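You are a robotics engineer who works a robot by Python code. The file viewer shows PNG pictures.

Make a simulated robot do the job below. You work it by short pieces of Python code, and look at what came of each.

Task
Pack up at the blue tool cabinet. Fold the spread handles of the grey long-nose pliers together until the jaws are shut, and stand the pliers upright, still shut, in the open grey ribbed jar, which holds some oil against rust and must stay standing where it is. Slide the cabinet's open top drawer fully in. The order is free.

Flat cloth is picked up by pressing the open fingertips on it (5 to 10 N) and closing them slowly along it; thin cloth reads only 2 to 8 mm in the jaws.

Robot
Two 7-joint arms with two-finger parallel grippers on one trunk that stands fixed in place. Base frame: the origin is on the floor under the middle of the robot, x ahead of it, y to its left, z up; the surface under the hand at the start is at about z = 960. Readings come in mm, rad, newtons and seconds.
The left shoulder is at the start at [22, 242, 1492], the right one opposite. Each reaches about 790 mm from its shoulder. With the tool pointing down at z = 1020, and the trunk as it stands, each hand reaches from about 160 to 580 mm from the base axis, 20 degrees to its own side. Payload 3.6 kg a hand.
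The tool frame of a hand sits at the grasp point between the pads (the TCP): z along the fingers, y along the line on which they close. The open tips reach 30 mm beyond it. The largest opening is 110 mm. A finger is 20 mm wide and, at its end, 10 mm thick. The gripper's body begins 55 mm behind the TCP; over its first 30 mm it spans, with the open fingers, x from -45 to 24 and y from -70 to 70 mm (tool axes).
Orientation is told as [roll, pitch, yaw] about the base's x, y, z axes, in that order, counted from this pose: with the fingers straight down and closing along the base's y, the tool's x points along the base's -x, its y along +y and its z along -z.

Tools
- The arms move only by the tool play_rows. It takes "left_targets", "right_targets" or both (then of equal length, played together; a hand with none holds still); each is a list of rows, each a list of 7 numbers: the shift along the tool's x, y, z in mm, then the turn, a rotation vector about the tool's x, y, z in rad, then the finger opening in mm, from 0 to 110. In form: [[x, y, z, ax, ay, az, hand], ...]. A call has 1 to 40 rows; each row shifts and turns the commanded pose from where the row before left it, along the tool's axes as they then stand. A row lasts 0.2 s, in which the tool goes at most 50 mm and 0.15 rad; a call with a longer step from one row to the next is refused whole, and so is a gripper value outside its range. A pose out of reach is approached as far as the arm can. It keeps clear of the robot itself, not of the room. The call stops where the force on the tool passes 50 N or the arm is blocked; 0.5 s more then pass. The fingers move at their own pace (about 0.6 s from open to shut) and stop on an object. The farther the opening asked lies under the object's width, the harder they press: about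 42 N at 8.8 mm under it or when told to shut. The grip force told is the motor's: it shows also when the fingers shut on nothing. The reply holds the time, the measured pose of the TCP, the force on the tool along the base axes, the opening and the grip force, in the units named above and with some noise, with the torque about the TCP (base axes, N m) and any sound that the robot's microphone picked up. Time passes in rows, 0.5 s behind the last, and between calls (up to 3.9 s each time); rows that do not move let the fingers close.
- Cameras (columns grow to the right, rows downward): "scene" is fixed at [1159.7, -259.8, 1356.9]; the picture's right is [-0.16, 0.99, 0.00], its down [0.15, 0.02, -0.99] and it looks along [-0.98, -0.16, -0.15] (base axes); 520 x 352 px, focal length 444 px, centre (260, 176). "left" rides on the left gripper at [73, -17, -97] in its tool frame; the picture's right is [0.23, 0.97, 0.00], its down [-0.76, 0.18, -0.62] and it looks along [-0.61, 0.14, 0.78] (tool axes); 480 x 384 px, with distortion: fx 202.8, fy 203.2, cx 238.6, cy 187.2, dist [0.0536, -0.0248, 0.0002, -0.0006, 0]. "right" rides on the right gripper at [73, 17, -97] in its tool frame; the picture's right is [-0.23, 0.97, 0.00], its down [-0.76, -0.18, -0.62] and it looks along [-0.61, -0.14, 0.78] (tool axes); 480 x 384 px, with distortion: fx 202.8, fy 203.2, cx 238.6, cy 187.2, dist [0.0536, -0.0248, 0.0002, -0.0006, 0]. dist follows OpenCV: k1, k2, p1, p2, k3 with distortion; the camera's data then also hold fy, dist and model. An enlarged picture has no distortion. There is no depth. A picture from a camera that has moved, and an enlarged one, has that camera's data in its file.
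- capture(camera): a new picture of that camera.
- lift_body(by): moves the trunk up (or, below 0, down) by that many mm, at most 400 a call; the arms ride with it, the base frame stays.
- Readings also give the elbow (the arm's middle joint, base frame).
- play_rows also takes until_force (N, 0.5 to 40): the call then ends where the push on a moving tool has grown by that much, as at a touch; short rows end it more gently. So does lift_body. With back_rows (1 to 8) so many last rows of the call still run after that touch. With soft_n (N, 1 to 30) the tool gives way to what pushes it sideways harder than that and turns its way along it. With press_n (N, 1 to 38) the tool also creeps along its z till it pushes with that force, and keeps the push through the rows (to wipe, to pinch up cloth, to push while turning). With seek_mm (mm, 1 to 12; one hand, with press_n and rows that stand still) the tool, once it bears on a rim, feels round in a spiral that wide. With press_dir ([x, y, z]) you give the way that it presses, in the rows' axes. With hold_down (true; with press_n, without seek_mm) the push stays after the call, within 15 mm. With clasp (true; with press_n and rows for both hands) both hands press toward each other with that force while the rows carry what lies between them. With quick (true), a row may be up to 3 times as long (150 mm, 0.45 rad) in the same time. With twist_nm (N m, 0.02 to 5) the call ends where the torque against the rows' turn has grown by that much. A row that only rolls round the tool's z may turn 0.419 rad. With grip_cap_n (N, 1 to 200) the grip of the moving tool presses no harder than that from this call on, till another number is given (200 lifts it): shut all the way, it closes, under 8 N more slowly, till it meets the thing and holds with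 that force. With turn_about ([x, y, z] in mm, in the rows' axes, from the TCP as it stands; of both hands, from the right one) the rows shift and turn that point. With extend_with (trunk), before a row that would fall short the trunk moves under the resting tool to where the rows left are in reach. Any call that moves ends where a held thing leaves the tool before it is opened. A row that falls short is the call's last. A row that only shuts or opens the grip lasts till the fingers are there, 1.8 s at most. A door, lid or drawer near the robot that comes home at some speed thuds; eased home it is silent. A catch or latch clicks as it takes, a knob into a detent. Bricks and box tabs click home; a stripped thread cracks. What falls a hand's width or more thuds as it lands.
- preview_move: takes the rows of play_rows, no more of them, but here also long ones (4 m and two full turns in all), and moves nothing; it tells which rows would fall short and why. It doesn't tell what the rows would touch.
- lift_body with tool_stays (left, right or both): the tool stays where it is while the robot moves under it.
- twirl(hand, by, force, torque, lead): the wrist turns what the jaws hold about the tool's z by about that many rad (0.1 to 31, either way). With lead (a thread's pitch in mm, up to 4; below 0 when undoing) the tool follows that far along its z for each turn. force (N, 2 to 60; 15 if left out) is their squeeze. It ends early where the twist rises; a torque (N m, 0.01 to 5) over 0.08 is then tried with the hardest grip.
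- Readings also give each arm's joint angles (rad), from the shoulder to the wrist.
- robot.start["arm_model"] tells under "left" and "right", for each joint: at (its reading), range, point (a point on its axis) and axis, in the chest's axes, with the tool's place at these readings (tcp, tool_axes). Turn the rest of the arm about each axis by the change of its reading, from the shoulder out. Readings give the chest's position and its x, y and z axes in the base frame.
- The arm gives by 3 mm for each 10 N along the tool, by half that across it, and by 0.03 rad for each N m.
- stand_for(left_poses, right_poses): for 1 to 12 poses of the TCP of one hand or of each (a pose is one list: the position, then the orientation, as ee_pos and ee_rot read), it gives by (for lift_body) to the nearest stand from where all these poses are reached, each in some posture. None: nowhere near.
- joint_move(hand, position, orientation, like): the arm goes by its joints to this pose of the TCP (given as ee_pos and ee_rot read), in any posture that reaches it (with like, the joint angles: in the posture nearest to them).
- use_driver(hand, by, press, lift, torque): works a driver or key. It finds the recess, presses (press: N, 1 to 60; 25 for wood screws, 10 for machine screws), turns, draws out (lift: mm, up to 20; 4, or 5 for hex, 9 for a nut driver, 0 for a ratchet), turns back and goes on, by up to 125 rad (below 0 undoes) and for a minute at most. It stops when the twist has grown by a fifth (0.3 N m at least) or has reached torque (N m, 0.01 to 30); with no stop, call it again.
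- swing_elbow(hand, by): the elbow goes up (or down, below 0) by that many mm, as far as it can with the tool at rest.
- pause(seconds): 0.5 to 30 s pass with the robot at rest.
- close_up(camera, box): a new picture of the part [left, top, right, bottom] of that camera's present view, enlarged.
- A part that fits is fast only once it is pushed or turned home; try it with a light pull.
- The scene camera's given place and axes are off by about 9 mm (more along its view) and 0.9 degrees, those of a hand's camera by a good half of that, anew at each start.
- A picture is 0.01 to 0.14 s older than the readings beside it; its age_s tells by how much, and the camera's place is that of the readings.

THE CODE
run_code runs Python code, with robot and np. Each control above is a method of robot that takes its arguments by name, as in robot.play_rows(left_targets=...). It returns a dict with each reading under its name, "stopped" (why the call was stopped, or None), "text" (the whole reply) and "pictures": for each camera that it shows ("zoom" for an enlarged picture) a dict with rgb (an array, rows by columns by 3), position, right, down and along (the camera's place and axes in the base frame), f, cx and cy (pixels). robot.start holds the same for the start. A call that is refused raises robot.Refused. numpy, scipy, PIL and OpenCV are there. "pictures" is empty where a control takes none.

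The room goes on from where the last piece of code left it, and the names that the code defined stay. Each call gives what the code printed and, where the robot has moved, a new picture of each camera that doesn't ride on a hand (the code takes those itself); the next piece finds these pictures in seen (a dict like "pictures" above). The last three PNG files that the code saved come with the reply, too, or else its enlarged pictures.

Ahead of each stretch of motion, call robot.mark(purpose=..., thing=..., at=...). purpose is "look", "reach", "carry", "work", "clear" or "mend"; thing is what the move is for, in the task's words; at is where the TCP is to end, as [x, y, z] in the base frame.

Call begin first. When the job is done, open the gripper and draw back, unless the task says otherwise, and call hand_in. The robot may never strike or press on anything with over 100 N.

Request:
begin()

```text
The code runs in /workdir/runs/start0.
time: 0.0
left_ee_pos: [400.5, -40.2, 1348.4]
left_ee_rot: [0.0, 0.0, 0.078]
left_wrist_force: [-1.1, 0.0, 0.1]
left_wrist_torque: [0.04, -0.01, -0.03]
left_opening: 109.9
left_grip_force: 0.1
left_joint angles: [1.665, 0.093, -1.527, 1.529, 2.311, -1.99, 2.175]
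left_elbow: [334.4, 241.6, 1520.6]
right_ee_pos: [134.1, -580.8, 1354.5]
right_ee_rot: [0.001, 0.001, -0.001]
right_wrist_force: [-0.8, 0.5, 1.0]
right_wrist_torque: [0.02, 0.02, 0.02]
right_opening: 110.1
right_grip_force: 0.1
right_joint angles: [1.559, 0.288, 1.382, 2.058, 0.735, 2.176, 0.028]
right_elbow: [309.2, -356.1, 1493.0]
trunk travel left (down, up): [-605.0, 158.0]
chest position: [2.5, -0.0, 1492.0]
chest axes: [[1.0, 0.0, -0.0069], [0.0, 1.0, 0.0002], [0.0069, -0.0002, 1.0]]
at 0 s; pictures: scene
```

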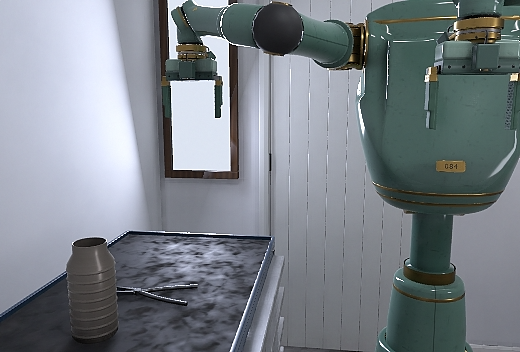

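```python
from PIL import Image
import json
print(robot.start.keys())
for k,v in robot.start.items():
    if k not in ('pictures','text'): print(k, v)
P={}
for c in ['scene','left','right']:
    r=robot.capture(camera=c)
    p=r['pictures'][c]; P[c]=p
    print(c,{k:v for k,v in p.items() if k!='rgb'})
    im=Image.fromarray(p['rgb']); im.resize((im.width*2,im.height*2),Image.LANCZOS).save(f'{c}.png')
```

```text
dict_keys(['stopped', 'text', 'time', 'left_ee_pos', 'left_ee_rot', 'left_wrist_force', 'left_wrist_torque', 'left_opening', 'left_grip_force', 'left_joint angles', 'left_elbow', 'right_ee_pos', 'right_ee_rot', 'right_wrist_force', 'right_wrist_torque', 'right_opening', 'right_grip_force', 'right_joint angles', 'right_elbow', 'trunk travel left (down, up)', 'chest position', 'chest axes', 'pictures', 'arm_model'])
stopped None
time 0.0
left_ee_pos [400.5, -40.2, 1348.4]
left_ee_rot [0.0, 0.0, 0.078]
left_wrist_force [-1.1, 0.0, 0.1]
left_wrist_torque [0.04, -0.01, -0.03]
left_opening 109.9
left_grip_force 0.1
left_joint angles [1.665, 0.093, -1.527, 1.529, 2.311, -1.99, 2.175]
left_elbow [334.4, 241.6, 1520.6]
right_ee_pos [134.1, -580.8, 1354.5]
right_ee_rot [0.001, 0.001, -0.001]
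right_wrist_force [-0.8, 0.5, 1.0]
right_wrist_torque [0.02, 0.02, 0.02]
right_opening 110.1
right_grip_force 0.1
right_joint angles [1.559, 0.288, 1.382, 2.058, 0.735, 2.176, 0.028]
right_elbow [309.2, -356.1, 1493.0]
trunk travel left (down, up) [-605.0, 158.0]
chest position [2.5, -0.0, 1492.0]
chest axes [[1.0, 0.0, -0.0069], [0.0, 1.0, 0.0002], [0.0069, -0.0002, 1.0]]
arm_model {'left': {'at': [1.66417, 0.09285, -1.52734, 1.52908, 2.31064, -1.98898, 2.17503], 'range': [[-1.15192, 2.96706], [-0.40143, 2.56563], [-2.56563, 2.56563], [0.03491, 2.51327], [-2.86234, 2.86234], [-2.86234, 2.86234], [-3.00197, 3.00197]], 'point': [[19.4, 174.0, 0.2], [19.4, 242.0, 0.2], [112.2, 250.7, 8.9], [331.3, 242.0, 30.8], [372.0, 154.6, 38.6], [397.4, -39.2, 49.6], [397.8, -39.3, -5.4]], 'axis': [[0.0, -1.0, 0.0002], [-0.0936, 0.0002, 0.9956], [-0.9913, -0.0928, -0.0932], [0.0976, -0.0436, -0.9943], [-0.1295, 0.99, -0.0561], [-0.7528, 0.4347, 0.4942], [-0.0075, 0.0008, 1.0]], 'slides': [False, False, False, False, False, False, False], 'tcp': [398.8, -39.4, -140.4], 'tool_axes': [[-0.9969, -0.0787, -0.0074], [-0.0787, 0.9969, -0.0014], [0.0075, -0.0008, -1.0]]}, 'right': {'at': [1.55858, 0.28868, 1.38317, 2.05809, 0.73548, 2.17573, 0.02862], 'range': [[-1.15192, 2.96706], [-0.40143, 2.56563], [-2.56563, 2.56563], [0.03491, 2.51327], [-2.86234, 2.86234], [-2.86234, 2.86234], [-3.00197, 3.00197]], 'point': [[19.4, -173.4, 0.3], [19.4, -241.4, 0.3], [109.2, -268.0, -0.8], [310.4, -357.7, 2.3], [267.4, -442.3, 20.6], [131.5, -579.1, 54.5], [131.8, -579.3, -0.5]], 'axis': [[0.0, -1.0, 0.0002], [-0.0119, -0.0002, -0.9999], [0.9586, -0.2846, -0.0113], [-0.0648, -0.179, -0.9817], [-0.694, -0.6988, 0.1732], [0.0279, -0.8669, -0.4978], [0.0069, -0.0026, -1.0]], 'slides': [False, False, False,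 False, False, False, False], 'tcp': [132.8, -579.6, -135.5], 'tool_axes': [[-1.0, 0.0002, -0.0069], [0.0003, 1.0, -0.0026], [0.0069, -0.0026, -1.0]]}}
scene {'position': array([1159.7, -259.8, 1356.9]), 'right': array([-0.158 ,  0.9874,  0.    ]), 'down': array([ 0.1483,  0.0237, -0.9887]), 'along': array([-0.9762, -0.1562, -0.1502]), 'f': 444.0, 'cx': 260.0, 'cy': 176.0, 'age_s': 0.087}
left {'position': array([ 330.1,  -64.1, 1444.6]), 'right': array([-3.025e-01,  9.531e-01, -8.000e-04]), 'down': array([0.7446, 0.2369, 0.6241]), 'along': array([ 0.5951,  0.1882, -0.7814]), 'f': 202.8, 'cx': 238.6, 'cy': 187.2, 'fy': 203.2, 'dist': array([ 0.0536, -0.0248,  0.0002, -0.0006,  0.    ]), 'model': 'radial', 'age_s': 0.092}
right {'position': array([  63.4, -563.7, 1452.6]), 'right': array([ 0.2281,  0.9736, -0.003 ]), 'down': array([ 0.7618, -0.1765,  0.6233]), 'along': array([ 0.6063, -0.1444, -0.782 ]), 'f': 202.8, 'cx': 238.6, 'cy': 187.2, 'fy': 203.2, 'dist': array([ 0.0536, -0.0248,  0.0002, -0.0006,  0.    ]), 'model': 'radial', 'age_s': 0.105}
at 0 s; pictures: scene.png, left.png, right.png
```

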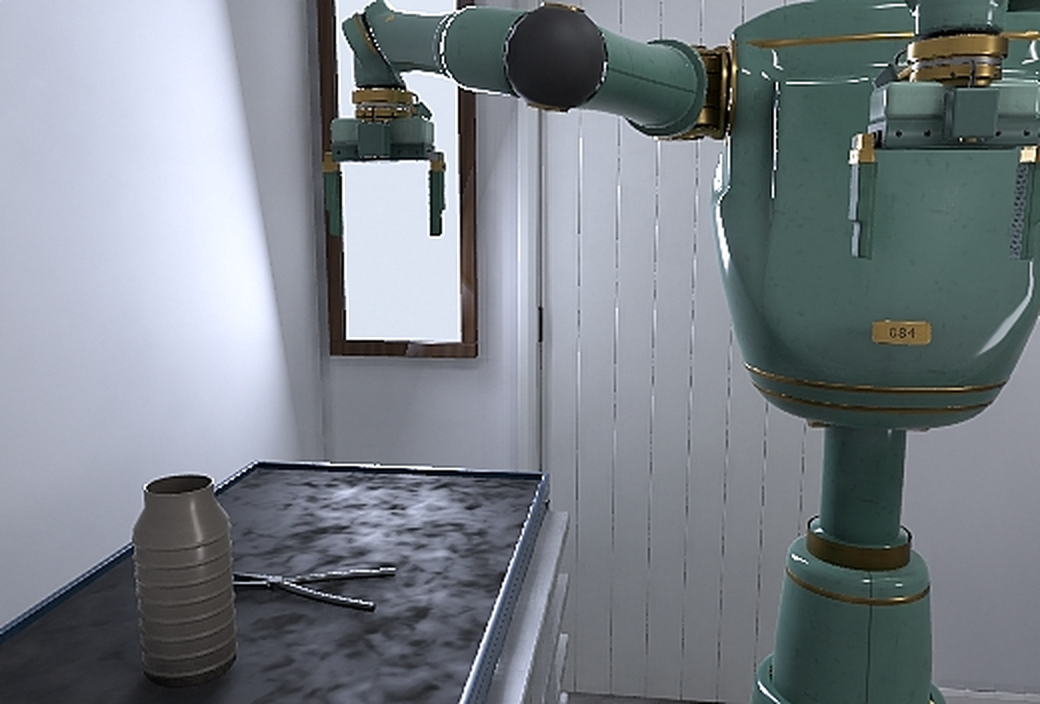

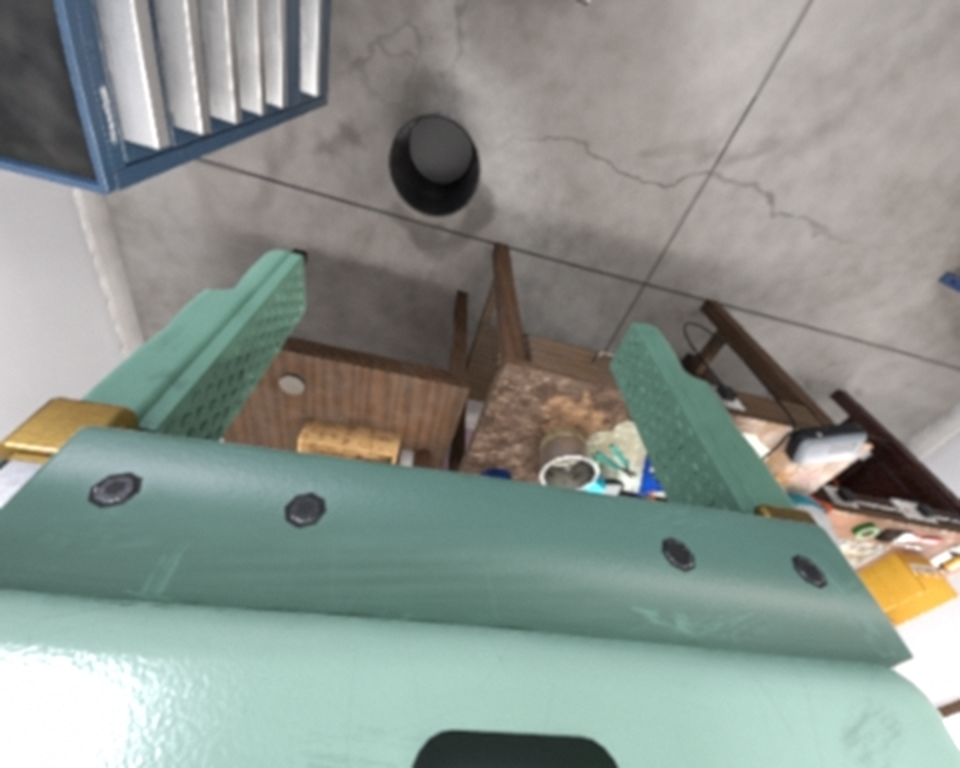

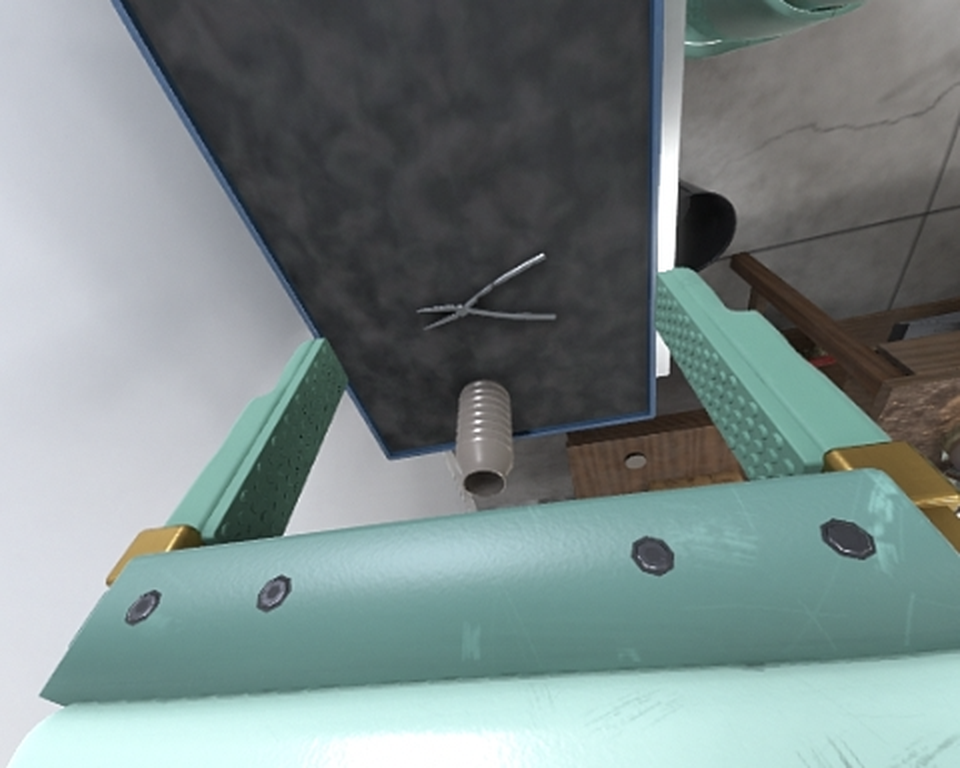

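```python
import cv2
def zoom(cam,box,name):
    r=robot.close_up(camera=cam,box=box)
    p=r['pictures']['zoom']
    Image.fromarray(p['rgb']).save(name)
    print(name,p['rgb'].shape,{k:v for k,v in p.items() if k!='rgb'})
    return p
Z1=zoom('right',[195,105,295,185],'z1.png')
Z2=zoom('scene',[55,225,215,350],'z2.png')
Z3=zoom('right',[200,180,290,255],'z3.png')
```

```text
z1.png (384, 480, 3) {'position': array([  63.4, -563.7, 1452.6]), 'right': array([ 0.2281,  0.9736, -0.003 ]), 'down': array([ 0.7618, -0.1765,  0.6233]), 'along': array([ 0.6063, -0.1444, -0.782 ]), 'f': 977.1, 'cx': 209.3, 'cy': 393.3, 'age_s': 0.105}
z2.png (352, 520, 3) {'position': array([1159.7, -259.8, 1356.9]), 'right': array([-0.158 ,  0.9874,  0.    ]), 'down': array([ 0.1483,  0.0237, -0.9887]), 'along': array([-0.9762, -0.1562, -0.1502]), 'f': 1250.4, 'cx': 612.0, 'cy': -138.0, 'age_s': 0.087}
z3.png (384, 480, 3) {'position': array([  63.4, -563.7, 1452.6]), 'right': array([ 0.2281,  0.9736, -0.003 ]), 'down': array([ 0.7618, -0.1765,  0.6233]), 'along': array([ 0.6063, -0.1444, -0.782 ]), 'f': 1046.1, 'cx': 206.9, 'cy': 36.9, 'age_s': 0.105}
at 0 s; pictures: z1.png, z2.png, z3.png
```

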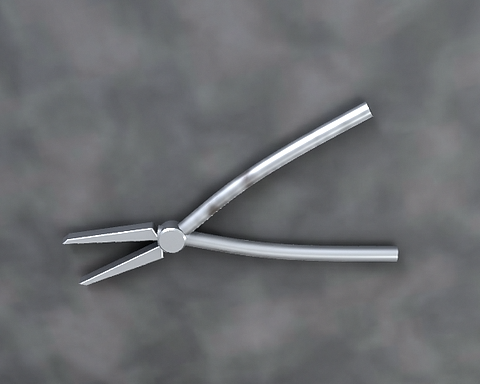

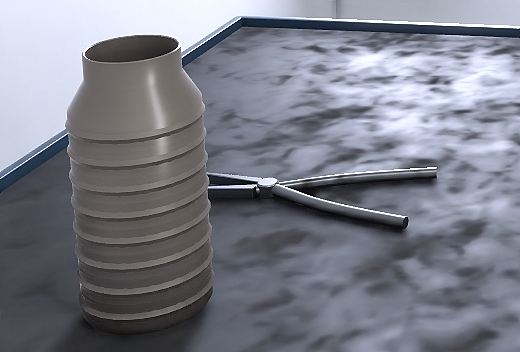

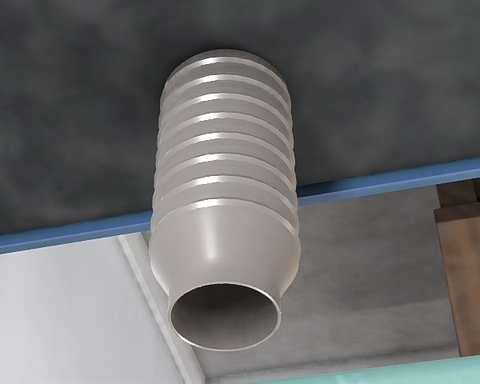

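```python
np.set_printoptions(precision=1,suppress=True)
def ray(p,u,v):
    if 'dist' in p:
        K=np.array([[p['f'],0,p['cx']],[0,p['fy'],p['cy']],[0,0,1]])
        x,y=cv2.undistortPoints(np.array([[[u,v]]],float),K,np.array(p['dist']))[0,0]
    else:
        x,y=(u-p['cx'])/p['f'],(v-p['cy'])/p['f']
    d=p['along']+x*p['right']+y*p['down']
    return np.array(p['position']),d/np.linalg.norm(d)
def onz(p,u,v,z):
    o,d=ray(p,u,v); return o+d*(z-o[2])/d[2]
def tri(*obs):
    A=np.zeros((3,3));b=np.zeros(3);R=[]
    for p,u,v in obs:
        o,d=ray(p,u,v);M=np.eye(3)-np.outer(d,d);A+=M;b+=M@o;R.append((o,M))
    x=np.linalg.solve(A,b)
    return x,[round(float(np.linalg.norm(M@(x-o))),1) for o,M in R]
def proj(p,X):
    d=np.array(X,float)-p['position'];x=d@p['right']/(d@p['along']);y=d@p['down']/(d@p['along'])
    if 'dist' in p:
        k1,k2,p1,p2,k3=p['dist'];r2=x*x+y*y;s=1+k1*r2+k2*r2*r2
        x,y=x*s+2*p1*x*y+p2*(r2+2*x*x),y*s+p1*(r2+2*y*y)+2*p2*x*y
        return np.array([p['cx']+p['f']*x,p['cy']+p['fy']*y])
    return np.array([p['cx']+p['f']*x,p['cy']+p['f']*y])
print('pivot',tri((Z1,171,240),(Z2,267,181)))
print('h near',tri((Z1,368,111),(Z2,437,172)))
print('h far',tri((Z1,397,254),(Z2,406,222)))
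print('mouth',tri((Z3,224,316),(Z2,132,49)))
for n,uv in dict(piv=(171,239),h1=(368,111),h2=(397,254),t1=(64,242),t2=(80,283)).items(): print(n,onz(Z1,*uv,965))
Z4=zoom('scene',[200,225,320,352],'z1.png')
Z5=zoom('left',[0,0,170,110],'z2.png')
Z6=zoom('right',[260,0,400,220],'z3.png')
```

```text
pivot (array([ 322.3, -651. ,  979.5]), [4.2, 4.2])
h near (array([ 274.2, -534.8,  975.5]), [3.3, 3.3])
h far (array([ 361.7, -530.2,  974.6]), [3.8, 3.8])
mouth (array([ 488.9, -657.1, 1132.1]), [2.1, 2.1])
piv [ 327.6 -649.4  965. ]
h1 [ 277.8 -530.9  965. ]
h2 [ 366.4 -525.8  965. ]
t1 [ 315.7 -709.1  965. ]
t2 [ 343.9 -708.7  965. ]
z1.png (352, 520, 3) {'position': array([1159.7, -259.8, 1356.9]), 'right': array([-0.2,  1. ,  0. ]), 'down': array([ 0.1,  0. , -1. ]), 'along': array([-1. , -0.2, -0.2]), 'f': 1230.7, 'cx': 260.0, 'cy': -135.8, 'age_s': 0.087}
z2.png (384, 480, 3) {'position': array([ 330.1,  -64.1, 1444.6]), 'right': array([-0.3,  1. , -0. ]), 'down': array([0.7, 0.2, 0.6]), 'along': array([ 0.6,  0.2, -0.8]), 'f': 563.9, 'cx': 665.1, 'cy': 557.2, 'age_s': 0.092}
z3.png (384, 480, 3) {'position': array([  63.4, -563.7, 1452.6]), 'right': array([ 0.2,  1. , -0. ]), 'down': array([ 0.8, -0.2,  0.6]), 'along': array([ 0.6, -0.1, -0.8]), 'f': 362.2, 'cx': 80.2, 'cy': 325.6, 'age_s': 0.105}
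at 0 s; pictures: z1.png, z2.png, z3.png
```

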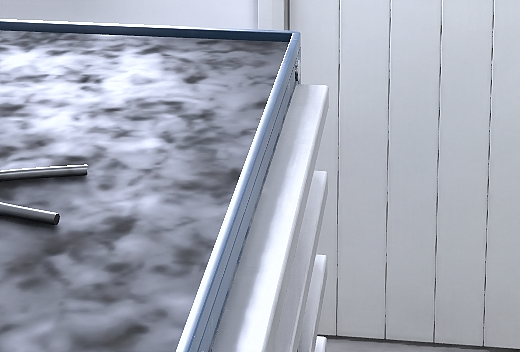

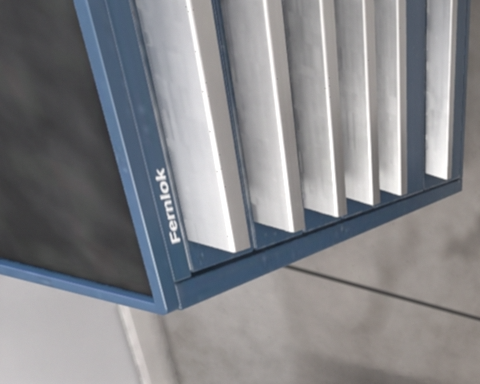

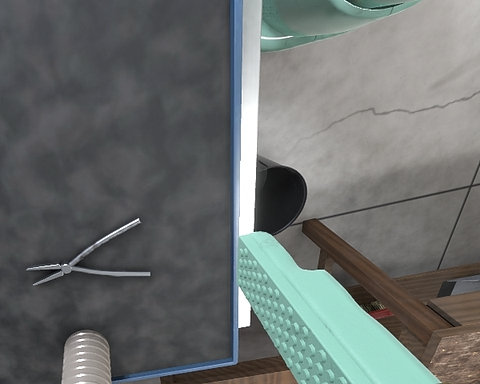

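```python
np.set_printoptions(precision=3,suppress=True)
def zoom(cam,box,name,s=2,q=True):
    r=robot.close_up(camera=cam,box=box)
    p=r['pictures']['zoom']
    im=Image.fromarray(p['rgb']); im.resize((im.width*s,im.height*s),Image.LANCZOS).save(name)
    if not q: print(name,p['rgb'].shape,{k:v for k,v in p.items() if k!='rgb'})
    return p
Z7=zoom('left',[35,35,115,99],'z1.png')
Z8=zoom('scene',[235,230,322,289],'z2.png')
Z9=zoom('scene',[215,285,314,352],'z3.png')
```

```text
at 0 s; pictures: z1.png, z2.png, z3.png
```

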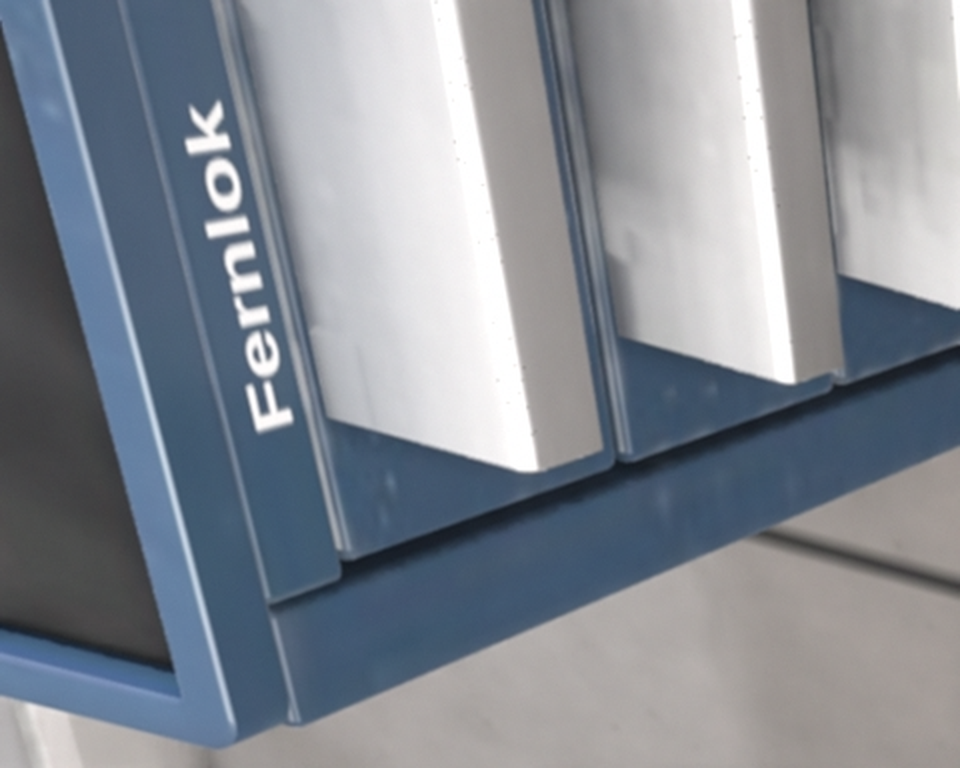

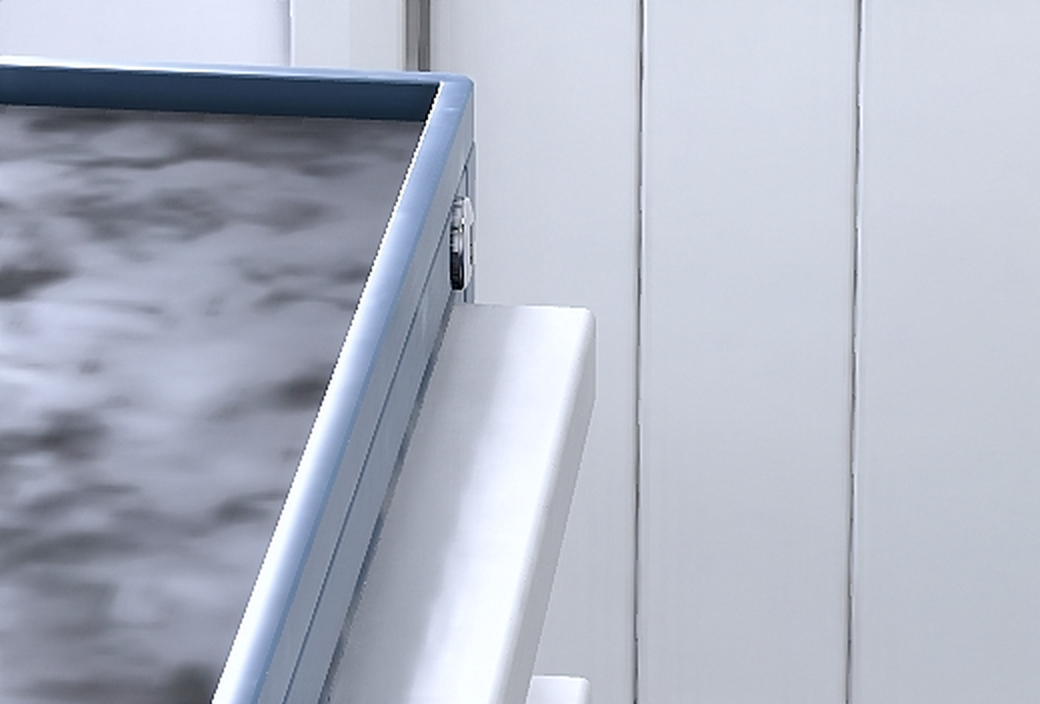

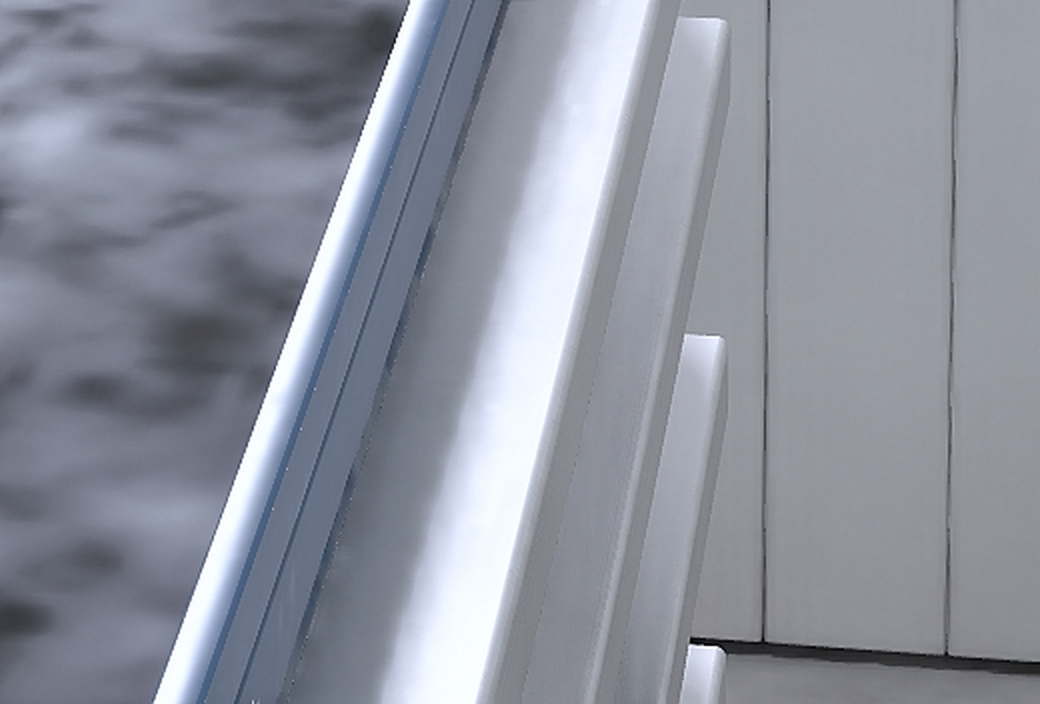

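```python
S=P['scene'];L=P['left'];Rr=P['right']
# cabinet corners
print('far front corner',onz(Z8,470/2,78/2,972), onz(S,549/2,474/2,972))
print('far back corner',onz(S,256/2,461/2,972))
print('near front corner R',onz(Rr,654/2,415/2,972),'L',onz(Z7,232/2,742/2,972), tri((Rr,654/2,415/2),(Z7,232/2,742/2)))
print('near back corner R',onz(Rr,387/2,460/2,972))
print('front edge R',onz(Rr,662/2,2/2,972),onz(Rr,657/2,200/2,972))
print('front edge L',onz(L,66/2,1,972))
# pulls: azimuth of their far ends as seen from the scene camera
for p,u,v in [(Z8,595/2,318/2),(Z8,590/2,690/2),(Z9,730/2,28/2),(Z9,727/2,345/2),(Z9,726/2,655/2)]:
    o,d=ray(p,u,v); t=(-330-o[0])/d[0]; print(o+t*d)
for u,v in [(235,251),(293,233),(336,217),(374,205),(402,195),(446,179)]:
    o,d=ray(Z5,u,v); t=(590-o[0])/d[0]; print(o+t*d)
Za=zoom('left',[20,0,100,64],'z1.png')
Zb=zoom('left',[400,100,480,164],'z2.png')
Zc=zoom('right',[295,150,375,214],'z3.png')
```

```text
far front corner [-138.244 -423.4    972.   ] [-133.44  -422.216  972.   ]
far back corner [-131.551 -893.138  972.   ]
near front corner R [ 583.051 -391.33   972.   ] L [ 573.664 -404.908  972.   ] (array([ 567.625, -395.978,  985.271]), [0.8, 0.8])
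near back corner R [ 591.816 -856.718  972.   ]
front edge R [  73.542 -403.954  972.   ] [ 239.712 -400.557  972.   ]
front edge L [ 409.292 -407.016  972.   ]
[-330.    -410.266  844.122]
[-330.    -410.792  729.27 ]
[-330.    -410.4    730.015]
[-330.    -410.486  616.439]
[-330.    -409.903  503.021]
[ 590.    -475.614  754.203]
[ 590.    -473.082  636.673]
[ 590.    -475.974  511.609]
[ 590.    -474.367  381.39 ]
[ 590.    -475.808  253.874]
[ 590.    -479.721  -17.558]
at 0 s; pictures: z1.png, z2.png, z3.png
```

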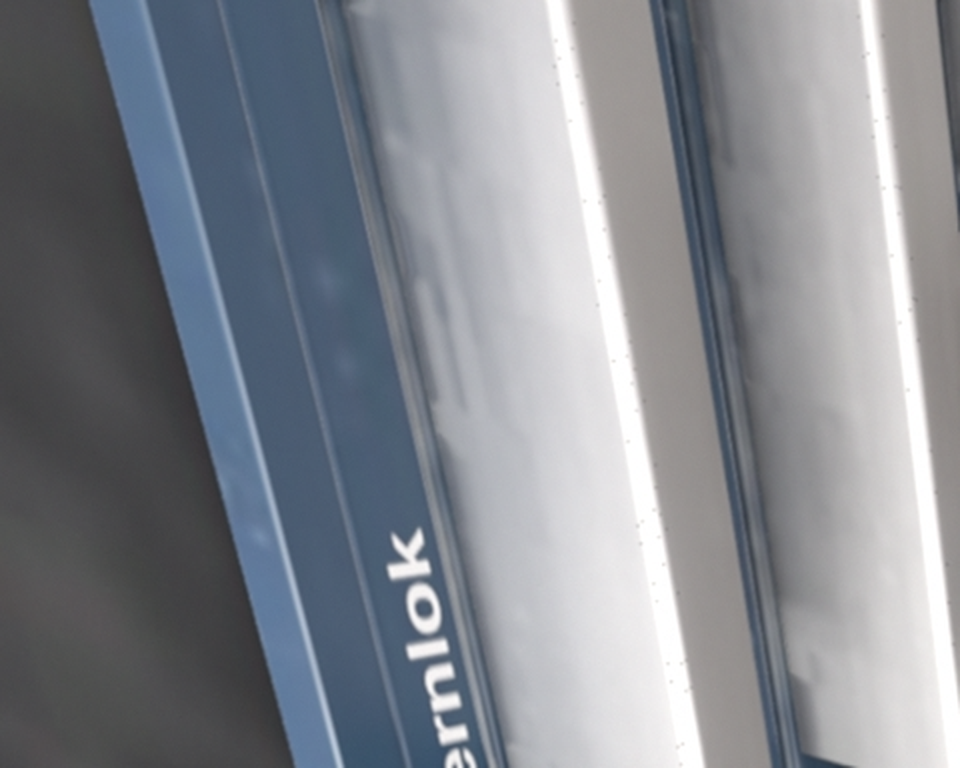

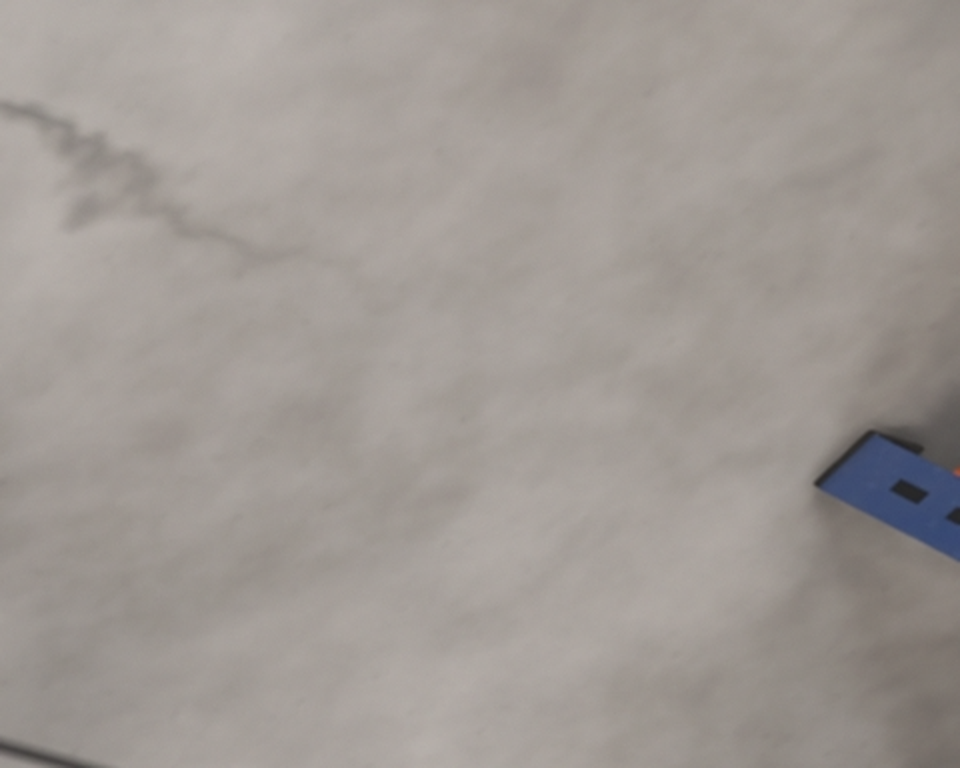

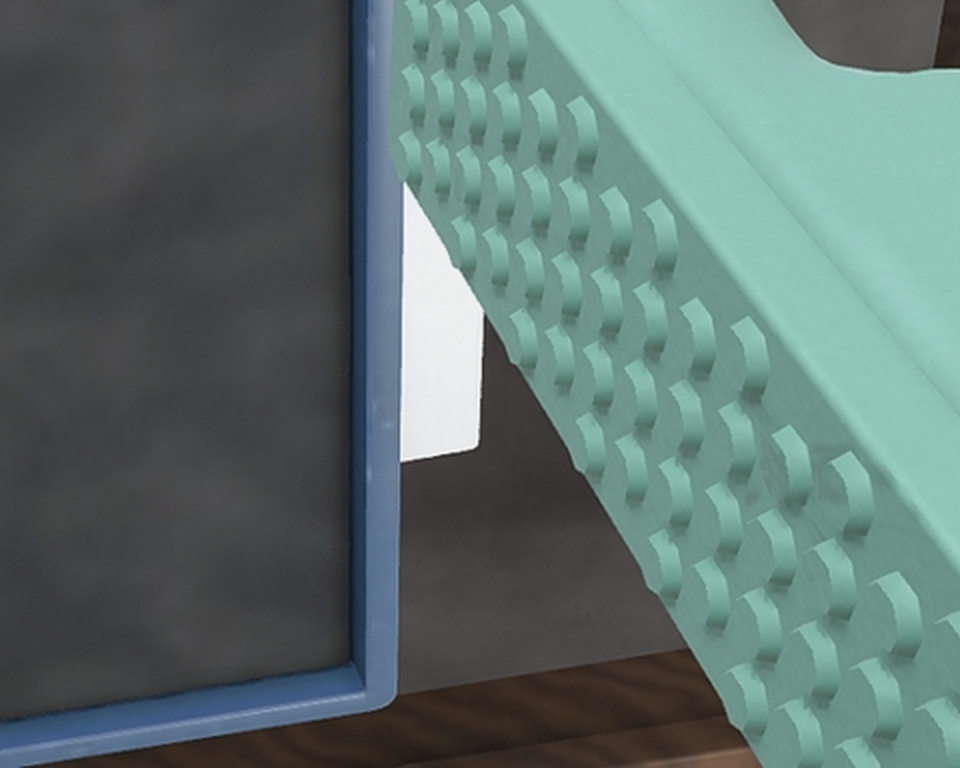

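```python
from scipy.spatial.transform import Rotation as Rot, Slerp
R0=np.diag([-1.,1,-1])
def Rof(rpy): return Rot.from_euler('xyz',rpy).as_matrix()@R0
def rpy(R): return Rot.from_matrix(R@R0.T).as_euler('xyz')
def Rz(a): return Rot.from_euler('z',a).as_matrix()
def Rx(a): return Rot.from_euler('x',a).as_matrix()
def Ry(a): return Rot.from_euler('y',a).as_matrix()
def rows_from(p,R,poses):
    rows=[]
    for q,Q,h in poses:
        q=np.array(q,float)
        rows.append([*map(float,R.T@(q-p)),*map(float,Rot.from_matrix(R.T@Q).as_rotvec()),float(h)]);p,R=q,Q
    return rows
p0=np.array(robot.start['right_ee_pos']);Rs=Rof(robot.start['right_ee_rot'])
d=np.radians
jar=np.array([492,-655,0.])
def horiz(az,up):
    z=np.array([np.cos(az),np.sin(az),0]);x=np.array([0,0,1.*up]);return np.c_[x,np.cross(z,x),z]
for name,yaw,up,azs in [('A',d(93),-1,[-80,-60,-45,-20]),('B',d(-87),1,[-45,-20,0,20])]:
    Rg=Rof([0,0,yaw])
    for az in azs:
        Rj=horiz(d(az),up);t=jar-25*Rj[:,2]
        poses=[([322,-540,1100],Rg,110),([322,-540,992],Rg,110),([322,-540,1100],Rg,110),([370,-550,1330],Rj,110),(t+[0,0,1330],Rj,110),(t+[0,0,1145],Rj,110),(t+[0,0,1165]-70*Rj[:,2],Rj,110)]
        r=robot.preview_move(right_targets=rows_from(p0,Rs,poses))
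        print(name,az,r['text'])
```

```text
A -80 right hand would fall short: row 4, 5, 6, 7 (row 4: joint 3, 5 at its end (1 is at the shoulder); short by 74.0 mm and 0.96 rad; another posture of the arm reaches the last pose; with extend_with the robot looks for a place from which the rows are in reach)
A -60 right hand would fall short: row 4, 5, 6, 7 (row 4: joint 3, 5 at its end (1 is at the shoulder); short by 35.0 mm and 0.419 rad; another posture of the arm reaches the last pose; with extend_with the robot looks for a place from which the rows are in reach)
A -45 right hand would fall short: row 5, 6, 7 (row 5: joint 3, 5 at its end (1 is at the shoulder); short by 113.0 mm and 0.0 rad; another posture of the arm reaches the last pose; with extend_with the robot looks for a place from which the rows are in reach)
A -20 every row is in reach
B -45 right hand would fall short: row 5, 6, 7 (row 5: joint 3, 5, 7 at its end (1 is at the shoulder); short by 113.0 mm and 0.0 rad; another posture of the arm reaches the last pose; with extend_with the robot looks for a place from which the rows are in reach)
B -20 right hand would fall short: row 5, 6, 7 (row 5: joint 3, 7 at its end (1 is at the shoulder); short by 7.0 mm and 0.0 rad; another posture of the arm reaches the last pose; with extend_with the robot looks for a place from which the rows are in reach)
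B 0 right hand would fall short: row 5, 6, 7 (row 5: joint 3, 7 at its end (1 is at the shoulder); short by 43.0 mm and 0.0 rad; another posture of the arm reaches the last pose; with extend_with the robot looks for a place from which the rows are in reach)
B 20 right hand would fall short: row 5, 6, 7 (row 5: joint 7 at its end (1 is at the shoulder); short by 51.0 mm and 0.0 rad; the last pose is in reach with the trunk moved by -200.0 mm; with extend_with the robot looks for a place from which the rows are in reach)
at 0 s; pictures: scene
```

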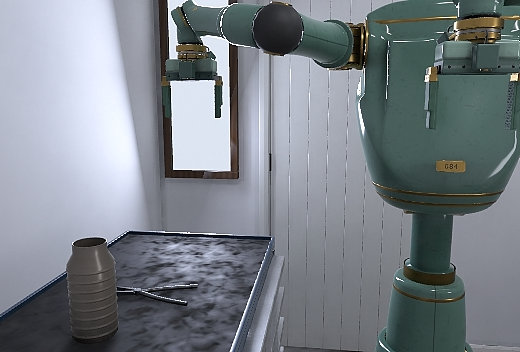

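```python
last=robot.start
def pose(r=None):
    r=r or last
    return np.array(r['right_ee_pos'],float),Rof(r['right_ee_rot'])
def ease(n):
    t=np.linspace(0,1,n+1)[1:]
    return 0.5*t+0.5*(3*t*t-2*t**3)
def seg(p,R,q,Q,h0,h1=None,step=38,ang=0.115,n=None):
    q=np.array(q,float);h1=h0 if h1 is None else h1
    rv=Rot.from_matrix(R.T@Q).as_rotvec()
    n=n or max(1,int(np.ceil(max(np.linalg.norm(q-p)/step,np.linalg.norm(rv)/ang))))
    return [(p+(q-p)*s,R@Rot.from_rotvec(rv*s).as_matrix(),h0+(h1-h0)*s) for s in ease(n)]
def show(r):
    print({k:r[k] for k in r if k.startswith('right') or k in('stopped','time','chest position')})
    extra=[l for l in r['text'].split('\n') if not l.startswith(('left','right_','time','chest','trunk'))]
    print(extra)
def play(poses,**kw):
    global last
    p,R=pose()
    last=robot.play_rows(right_targets=rows_from(p,R,poses),**kw);show(last);return last
def cap(c,name,s=2):
    p=robot.capture(camera=c)['pictures'][c]
    im=Image.fromarray(p['rgb']); im.resize((im.width*s,im.height*s),Image.LANCZOS).save(name);return p
Rg=Rof([0,0,d(92.6)])
robot.mark(purpose='reach',thing='grey long-nose pliers',at=[321,-541,1070])
play(seg(*pose(),[321,-541,1070],Rg,110))
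C1=cap('right','z1.png')
C1z=zoom('right',[150,0,350,160],'z2.png')
```

```text
{'stopped': None, 'time': 4.0, 'right_ee_pos': [321.4, -540.2, 1070.4], 'right_ee_rot': [0.003, 0.003, 1.619], 'right_wrist_force': [0.5, -0.5, 0.8], 'right_wrist_torque': [0.0, -0.02, 0.0], 'right_opening': 110.1, 'right_grip_force': 0.2, 'right_joint angles': [0.981, -0.038, 1.642, 1.487, 1.628, 1.731, -0.52], 'right_elbow': [279.5, -259.0, 1315.6], "right joints allow a turn about the tool's z of": [3.491, -2.443], 'chest position': [2.6, -0.0, 1492.0]}
["right joints allow a turn about the tool's z of: [3.491, -2.443]"]
at 4 s; pictures: scene, z1.png, z2.png
```

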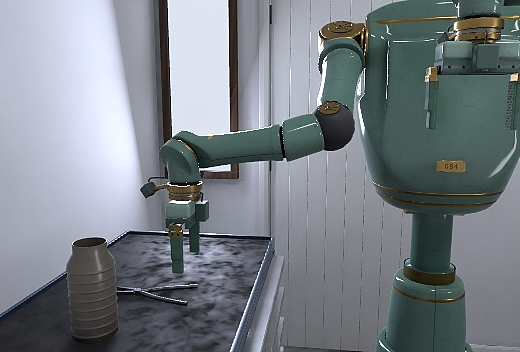

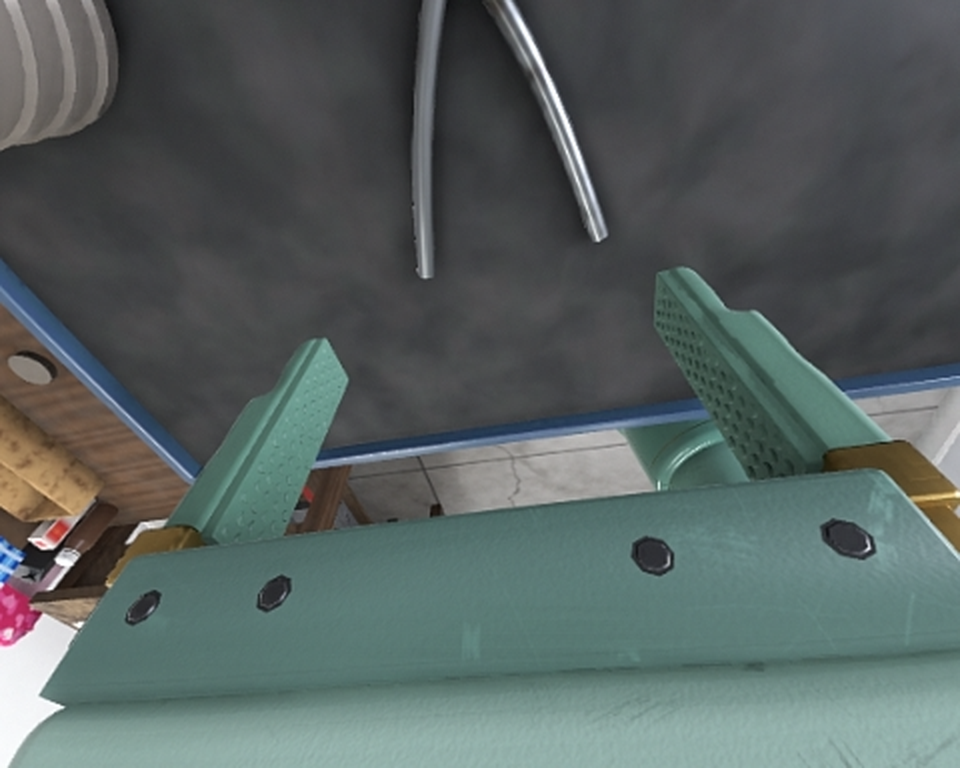

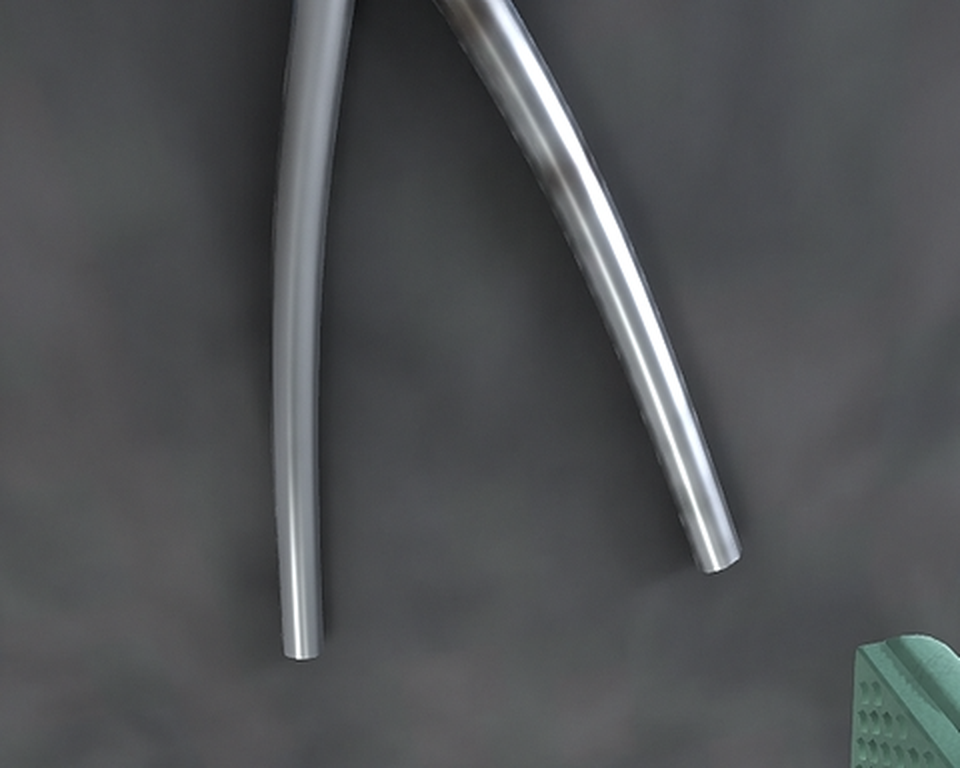

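```python
T0=pose(robot.start);T1=pose()
F1=zoom('right',[130,150,210,214],'z1.png')
F2=zoom('right',[300,115,380,179],'z2.png')
F3=zoom('scene',[112,232,228,310.5],'z3.png')
print(tri((Z1,368,111),(C1z,718/2,559/2)),tri((Z1,397,254),(C1z,302/2,651/2)))
for y in(-55,55):
    for x in(-10,10):
        X=T1[0]+T1[1]@[x,y,30]
        print(x,y,2*proj(F1 if y<0 else F2,X),2*proj(F3,X))
```

```text
(array([ 267.189, -535.839,  983.934]), [4.2, 4.2]) (array([ 351.248, -530.781,  982.343]), [5.1, 5.1])
-10 -55 [521.073 405.542] [671.776 385.421]
10 -55 [383.595 152.823] [581.079 381.362]
-10 55 [214.476 494.342] [795.432 216.585]
10 55 [217.326 179.316] [714.613 213.36 ]
at 4 s; pictures: z1.png, z2.png, z3.png
```

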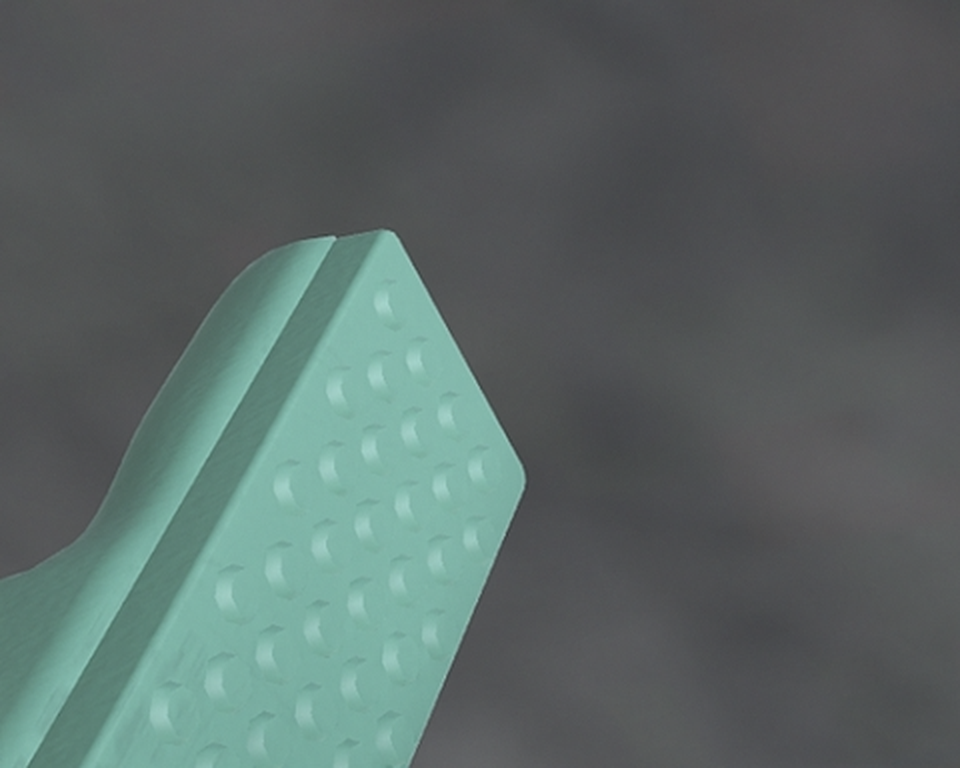

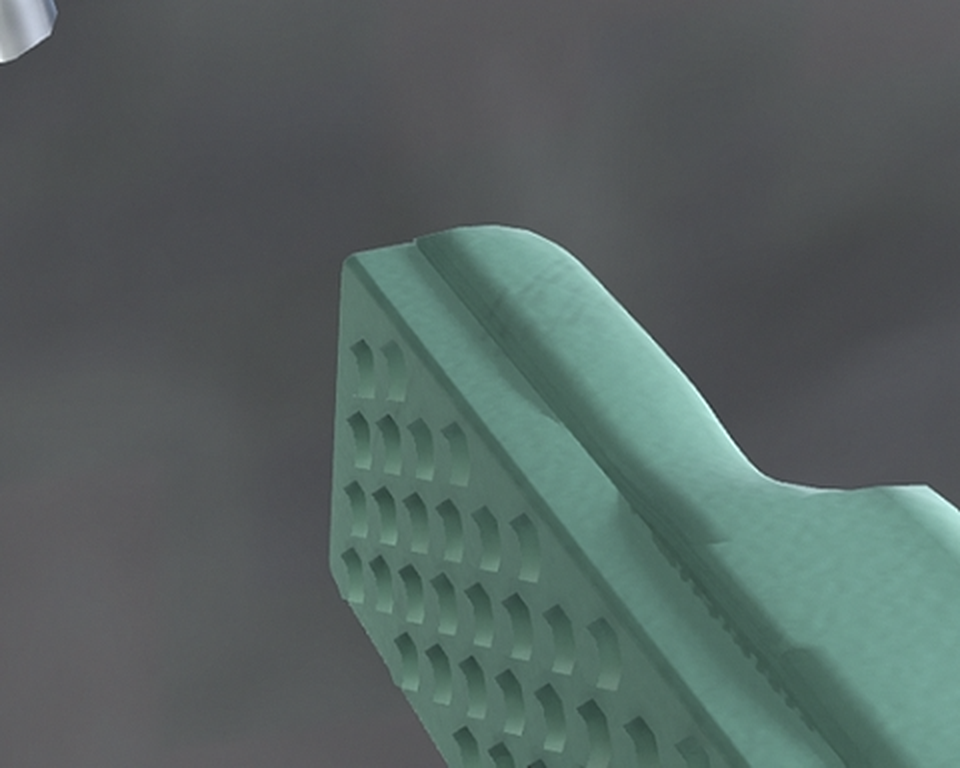

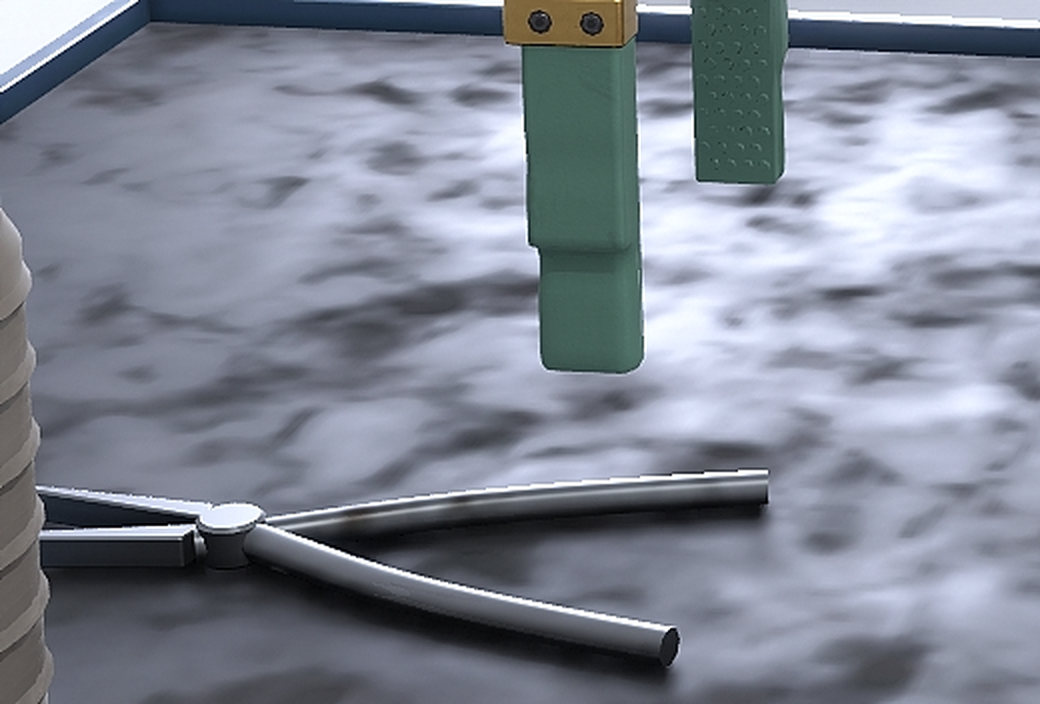

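```python
from scipy.optimize import least_squares
def corr(p,kind,T,x):
    q=dict(p)
    if kind=='s': dR=Rot.from_rotvec(x[9:12]).as_matrix();dt=x[6:9]
    else: dR=Rot.from_rotvec(T[1]@x[3:6]).as_matrix();dt=T[1]@x[0:3]
    q['position']=p['position']+dt
    for k in('right','down','along'): q[k]=dR@p[k]
    return q
W=lambda T,v:T[0]+T[1]@np.array(v,float)
known=[(F1,'r',T1,W(T1,[10,-55,30]),(196,113),3),(F1,'r',T1,W(T1,[-10,-55,30]),(264.5,239),3),
(F2,'r',T1,W(T1,[10,55,30]),(171.5,127.5),3),(F2,'r',T1,W(T1,[-10,55,30]),(165,287.5),3),
(F3,'s',None,W(T1,[10,55,30]),(348.5,90.5),1.5),(F3,'s',None,W(T1,[-10,55,30]),(388.5,92),1.5),
(F3,'s',None,W(T1,[10,-65,30]),(270.5,185),2),(F3,'s',None,W(T1,[-10,-65,30]),(316.5,187),2),
(S,'s',None,W(T0,[-10,60,30]),(217.5,118),1),(S,'s',None,W(T0,[-10,-60,30]),(167,117.5),1.5)]
obs=[('h1',Z1,'r',T0,(368,111),1.5),('h1',C1z,'r',T1,(359.5,279.5),1.5),('h1',F3,'s',None,(384,243),1.5),
('h2',Z1,'r',T0,(397,254),1.5),('h2',C1z,'r',T1,(151,324),1.5),('h2',F3,'s',None,(334.5,323),1.5),
('piv',Z1,'r',T0,(171,240),1.5),('piv',F3,'s',None,(115,258.5),1.5),
('mouth',Z3,'r',T0,(224,316),1.5),('mouth',Z2,'s',None,(132,49),1.5)]
init=dict(h1=[270,-535,975],h2=[355,-530,975],piv=[320,-650,980],mouth=[489,-657,1132])
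def solve():
    names=list(init)
    def res(x):
        r=list(x[0:3]/3)+list(x[3:6]/0.006)+list(x[6:9]/[9,5,5])+list(x[9:12]/0.01)
        for p,k,T,X,uv,s in known: r+=list((proj(corr(p,k,T,x),X)-uv)/s)
        for n,p,k,T,uv,s in obs:
            i=12+3*names.index(n); r+=list((proj(corr(p,k,T,x),x[i:i+3])-uv)/s)
        return np.array(r)
    s=least_squares(res,np.r_[np.zeros(12),np.concatenate([init[n] for n in names])],x_scale='jac')
    sd=np.sqrt(np.diag(np.linalg.inv(s.jac.T@s.jac)))
    print(s.x[:12]);print(s.fun.round(1))
    pts={n:s.x[12+3*i:15+3*i] for i,n in enumerate(names)}
    for i,n in enumerate(names): print(n,pts[n],sd[12+3*i:15+3*i])
    return s.x,pts
X,pts=solve()
zc=(pts['h1'][2]+pts['h2'][2])/2
Z1c=corr(Z1,'r',T0,X)
t1=onz(Z1c,63,242,zc);t2=onz(Z1c,80,283,zc);pv=pts['piv']
print(t1,t2)
for v in(t1,t2,pts['h1'],pts['h2']):
    w=(v-pv)[:2];print(np.linalg.norm(w),np.degrees(np.arctan2(w[1],w[0])))
Z3c=corr(Z3,'r',T0,X);Z2c=corr(Z2,'s',None,X)
zm=pts['mouth'][2]
print([onz(Z3c,*uv,zm) for uv in[(167,318),(281,314),(224,281),(226,351)]])
print([onz(Z2c,*uv,zc-6) for uv in[(81,308),(213,298),(140,333)]])
```

```text
[ -1.302  -2.614   8.481   0.008   0.013  -0.003 -11.356   3.449  -2.559
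   0.003  -0.008   0.003]
[-0.4 -0.9  2.8  1.3  2.2 -0.5 -1.3  0.7 -0.5  0.3 -0.8  0.3  0.1 -0.6
  0.8  1.  -0.2 -1.  -0.3  0.6 -0.3  0.2  0.2  0.3  0.5 -0.3  0.6 -0.2
 -0.5 -0.3  0.3 -0.   0.4 -0.6 -0.2  0.3 -0.8 -0.1 -0.5 -0.4 -0.2  0.5
 -0.1  0.  -0.1  0.1  0.1  0.  -0.1  0.1  0.2  0.1]
h1 [ 267.357 -537.113  964.914] [0.553 0.497 0.865]
h2 [ 353.669 -532.568  964.041] [0.586 0.542 0.804]
piv [ 315.412 -652.552  969.144] [1.048 0.808 1.037]
mouth [ 478.647 -657.845 1123.178] [1.493 0.938 1.054]
[ 305.948 -712.319  964.477] [ 333.448 -711.155  964.477]
60.51172567211696 -98.99844593743934
61.31517402558588 -72.8936411475495
125.04288499607544 112.60120931290695
125.9352296606279 72.31542213837061
[array([ 474.221, -685.476, 1123.178]), array([ 482.741, -630.053, 1123.178]), array([ 452.494, -651.956, 1123.178]), array([ 506.474, -662.799, 1123.178])]
[array([ 490.18 , -695.885,  958.477]), array([ 465.218, -621.218,  958.477]), array([ 511.182, -644.515,  958.477])]
at 4 s; pictures: none, as the robot has not moved
```

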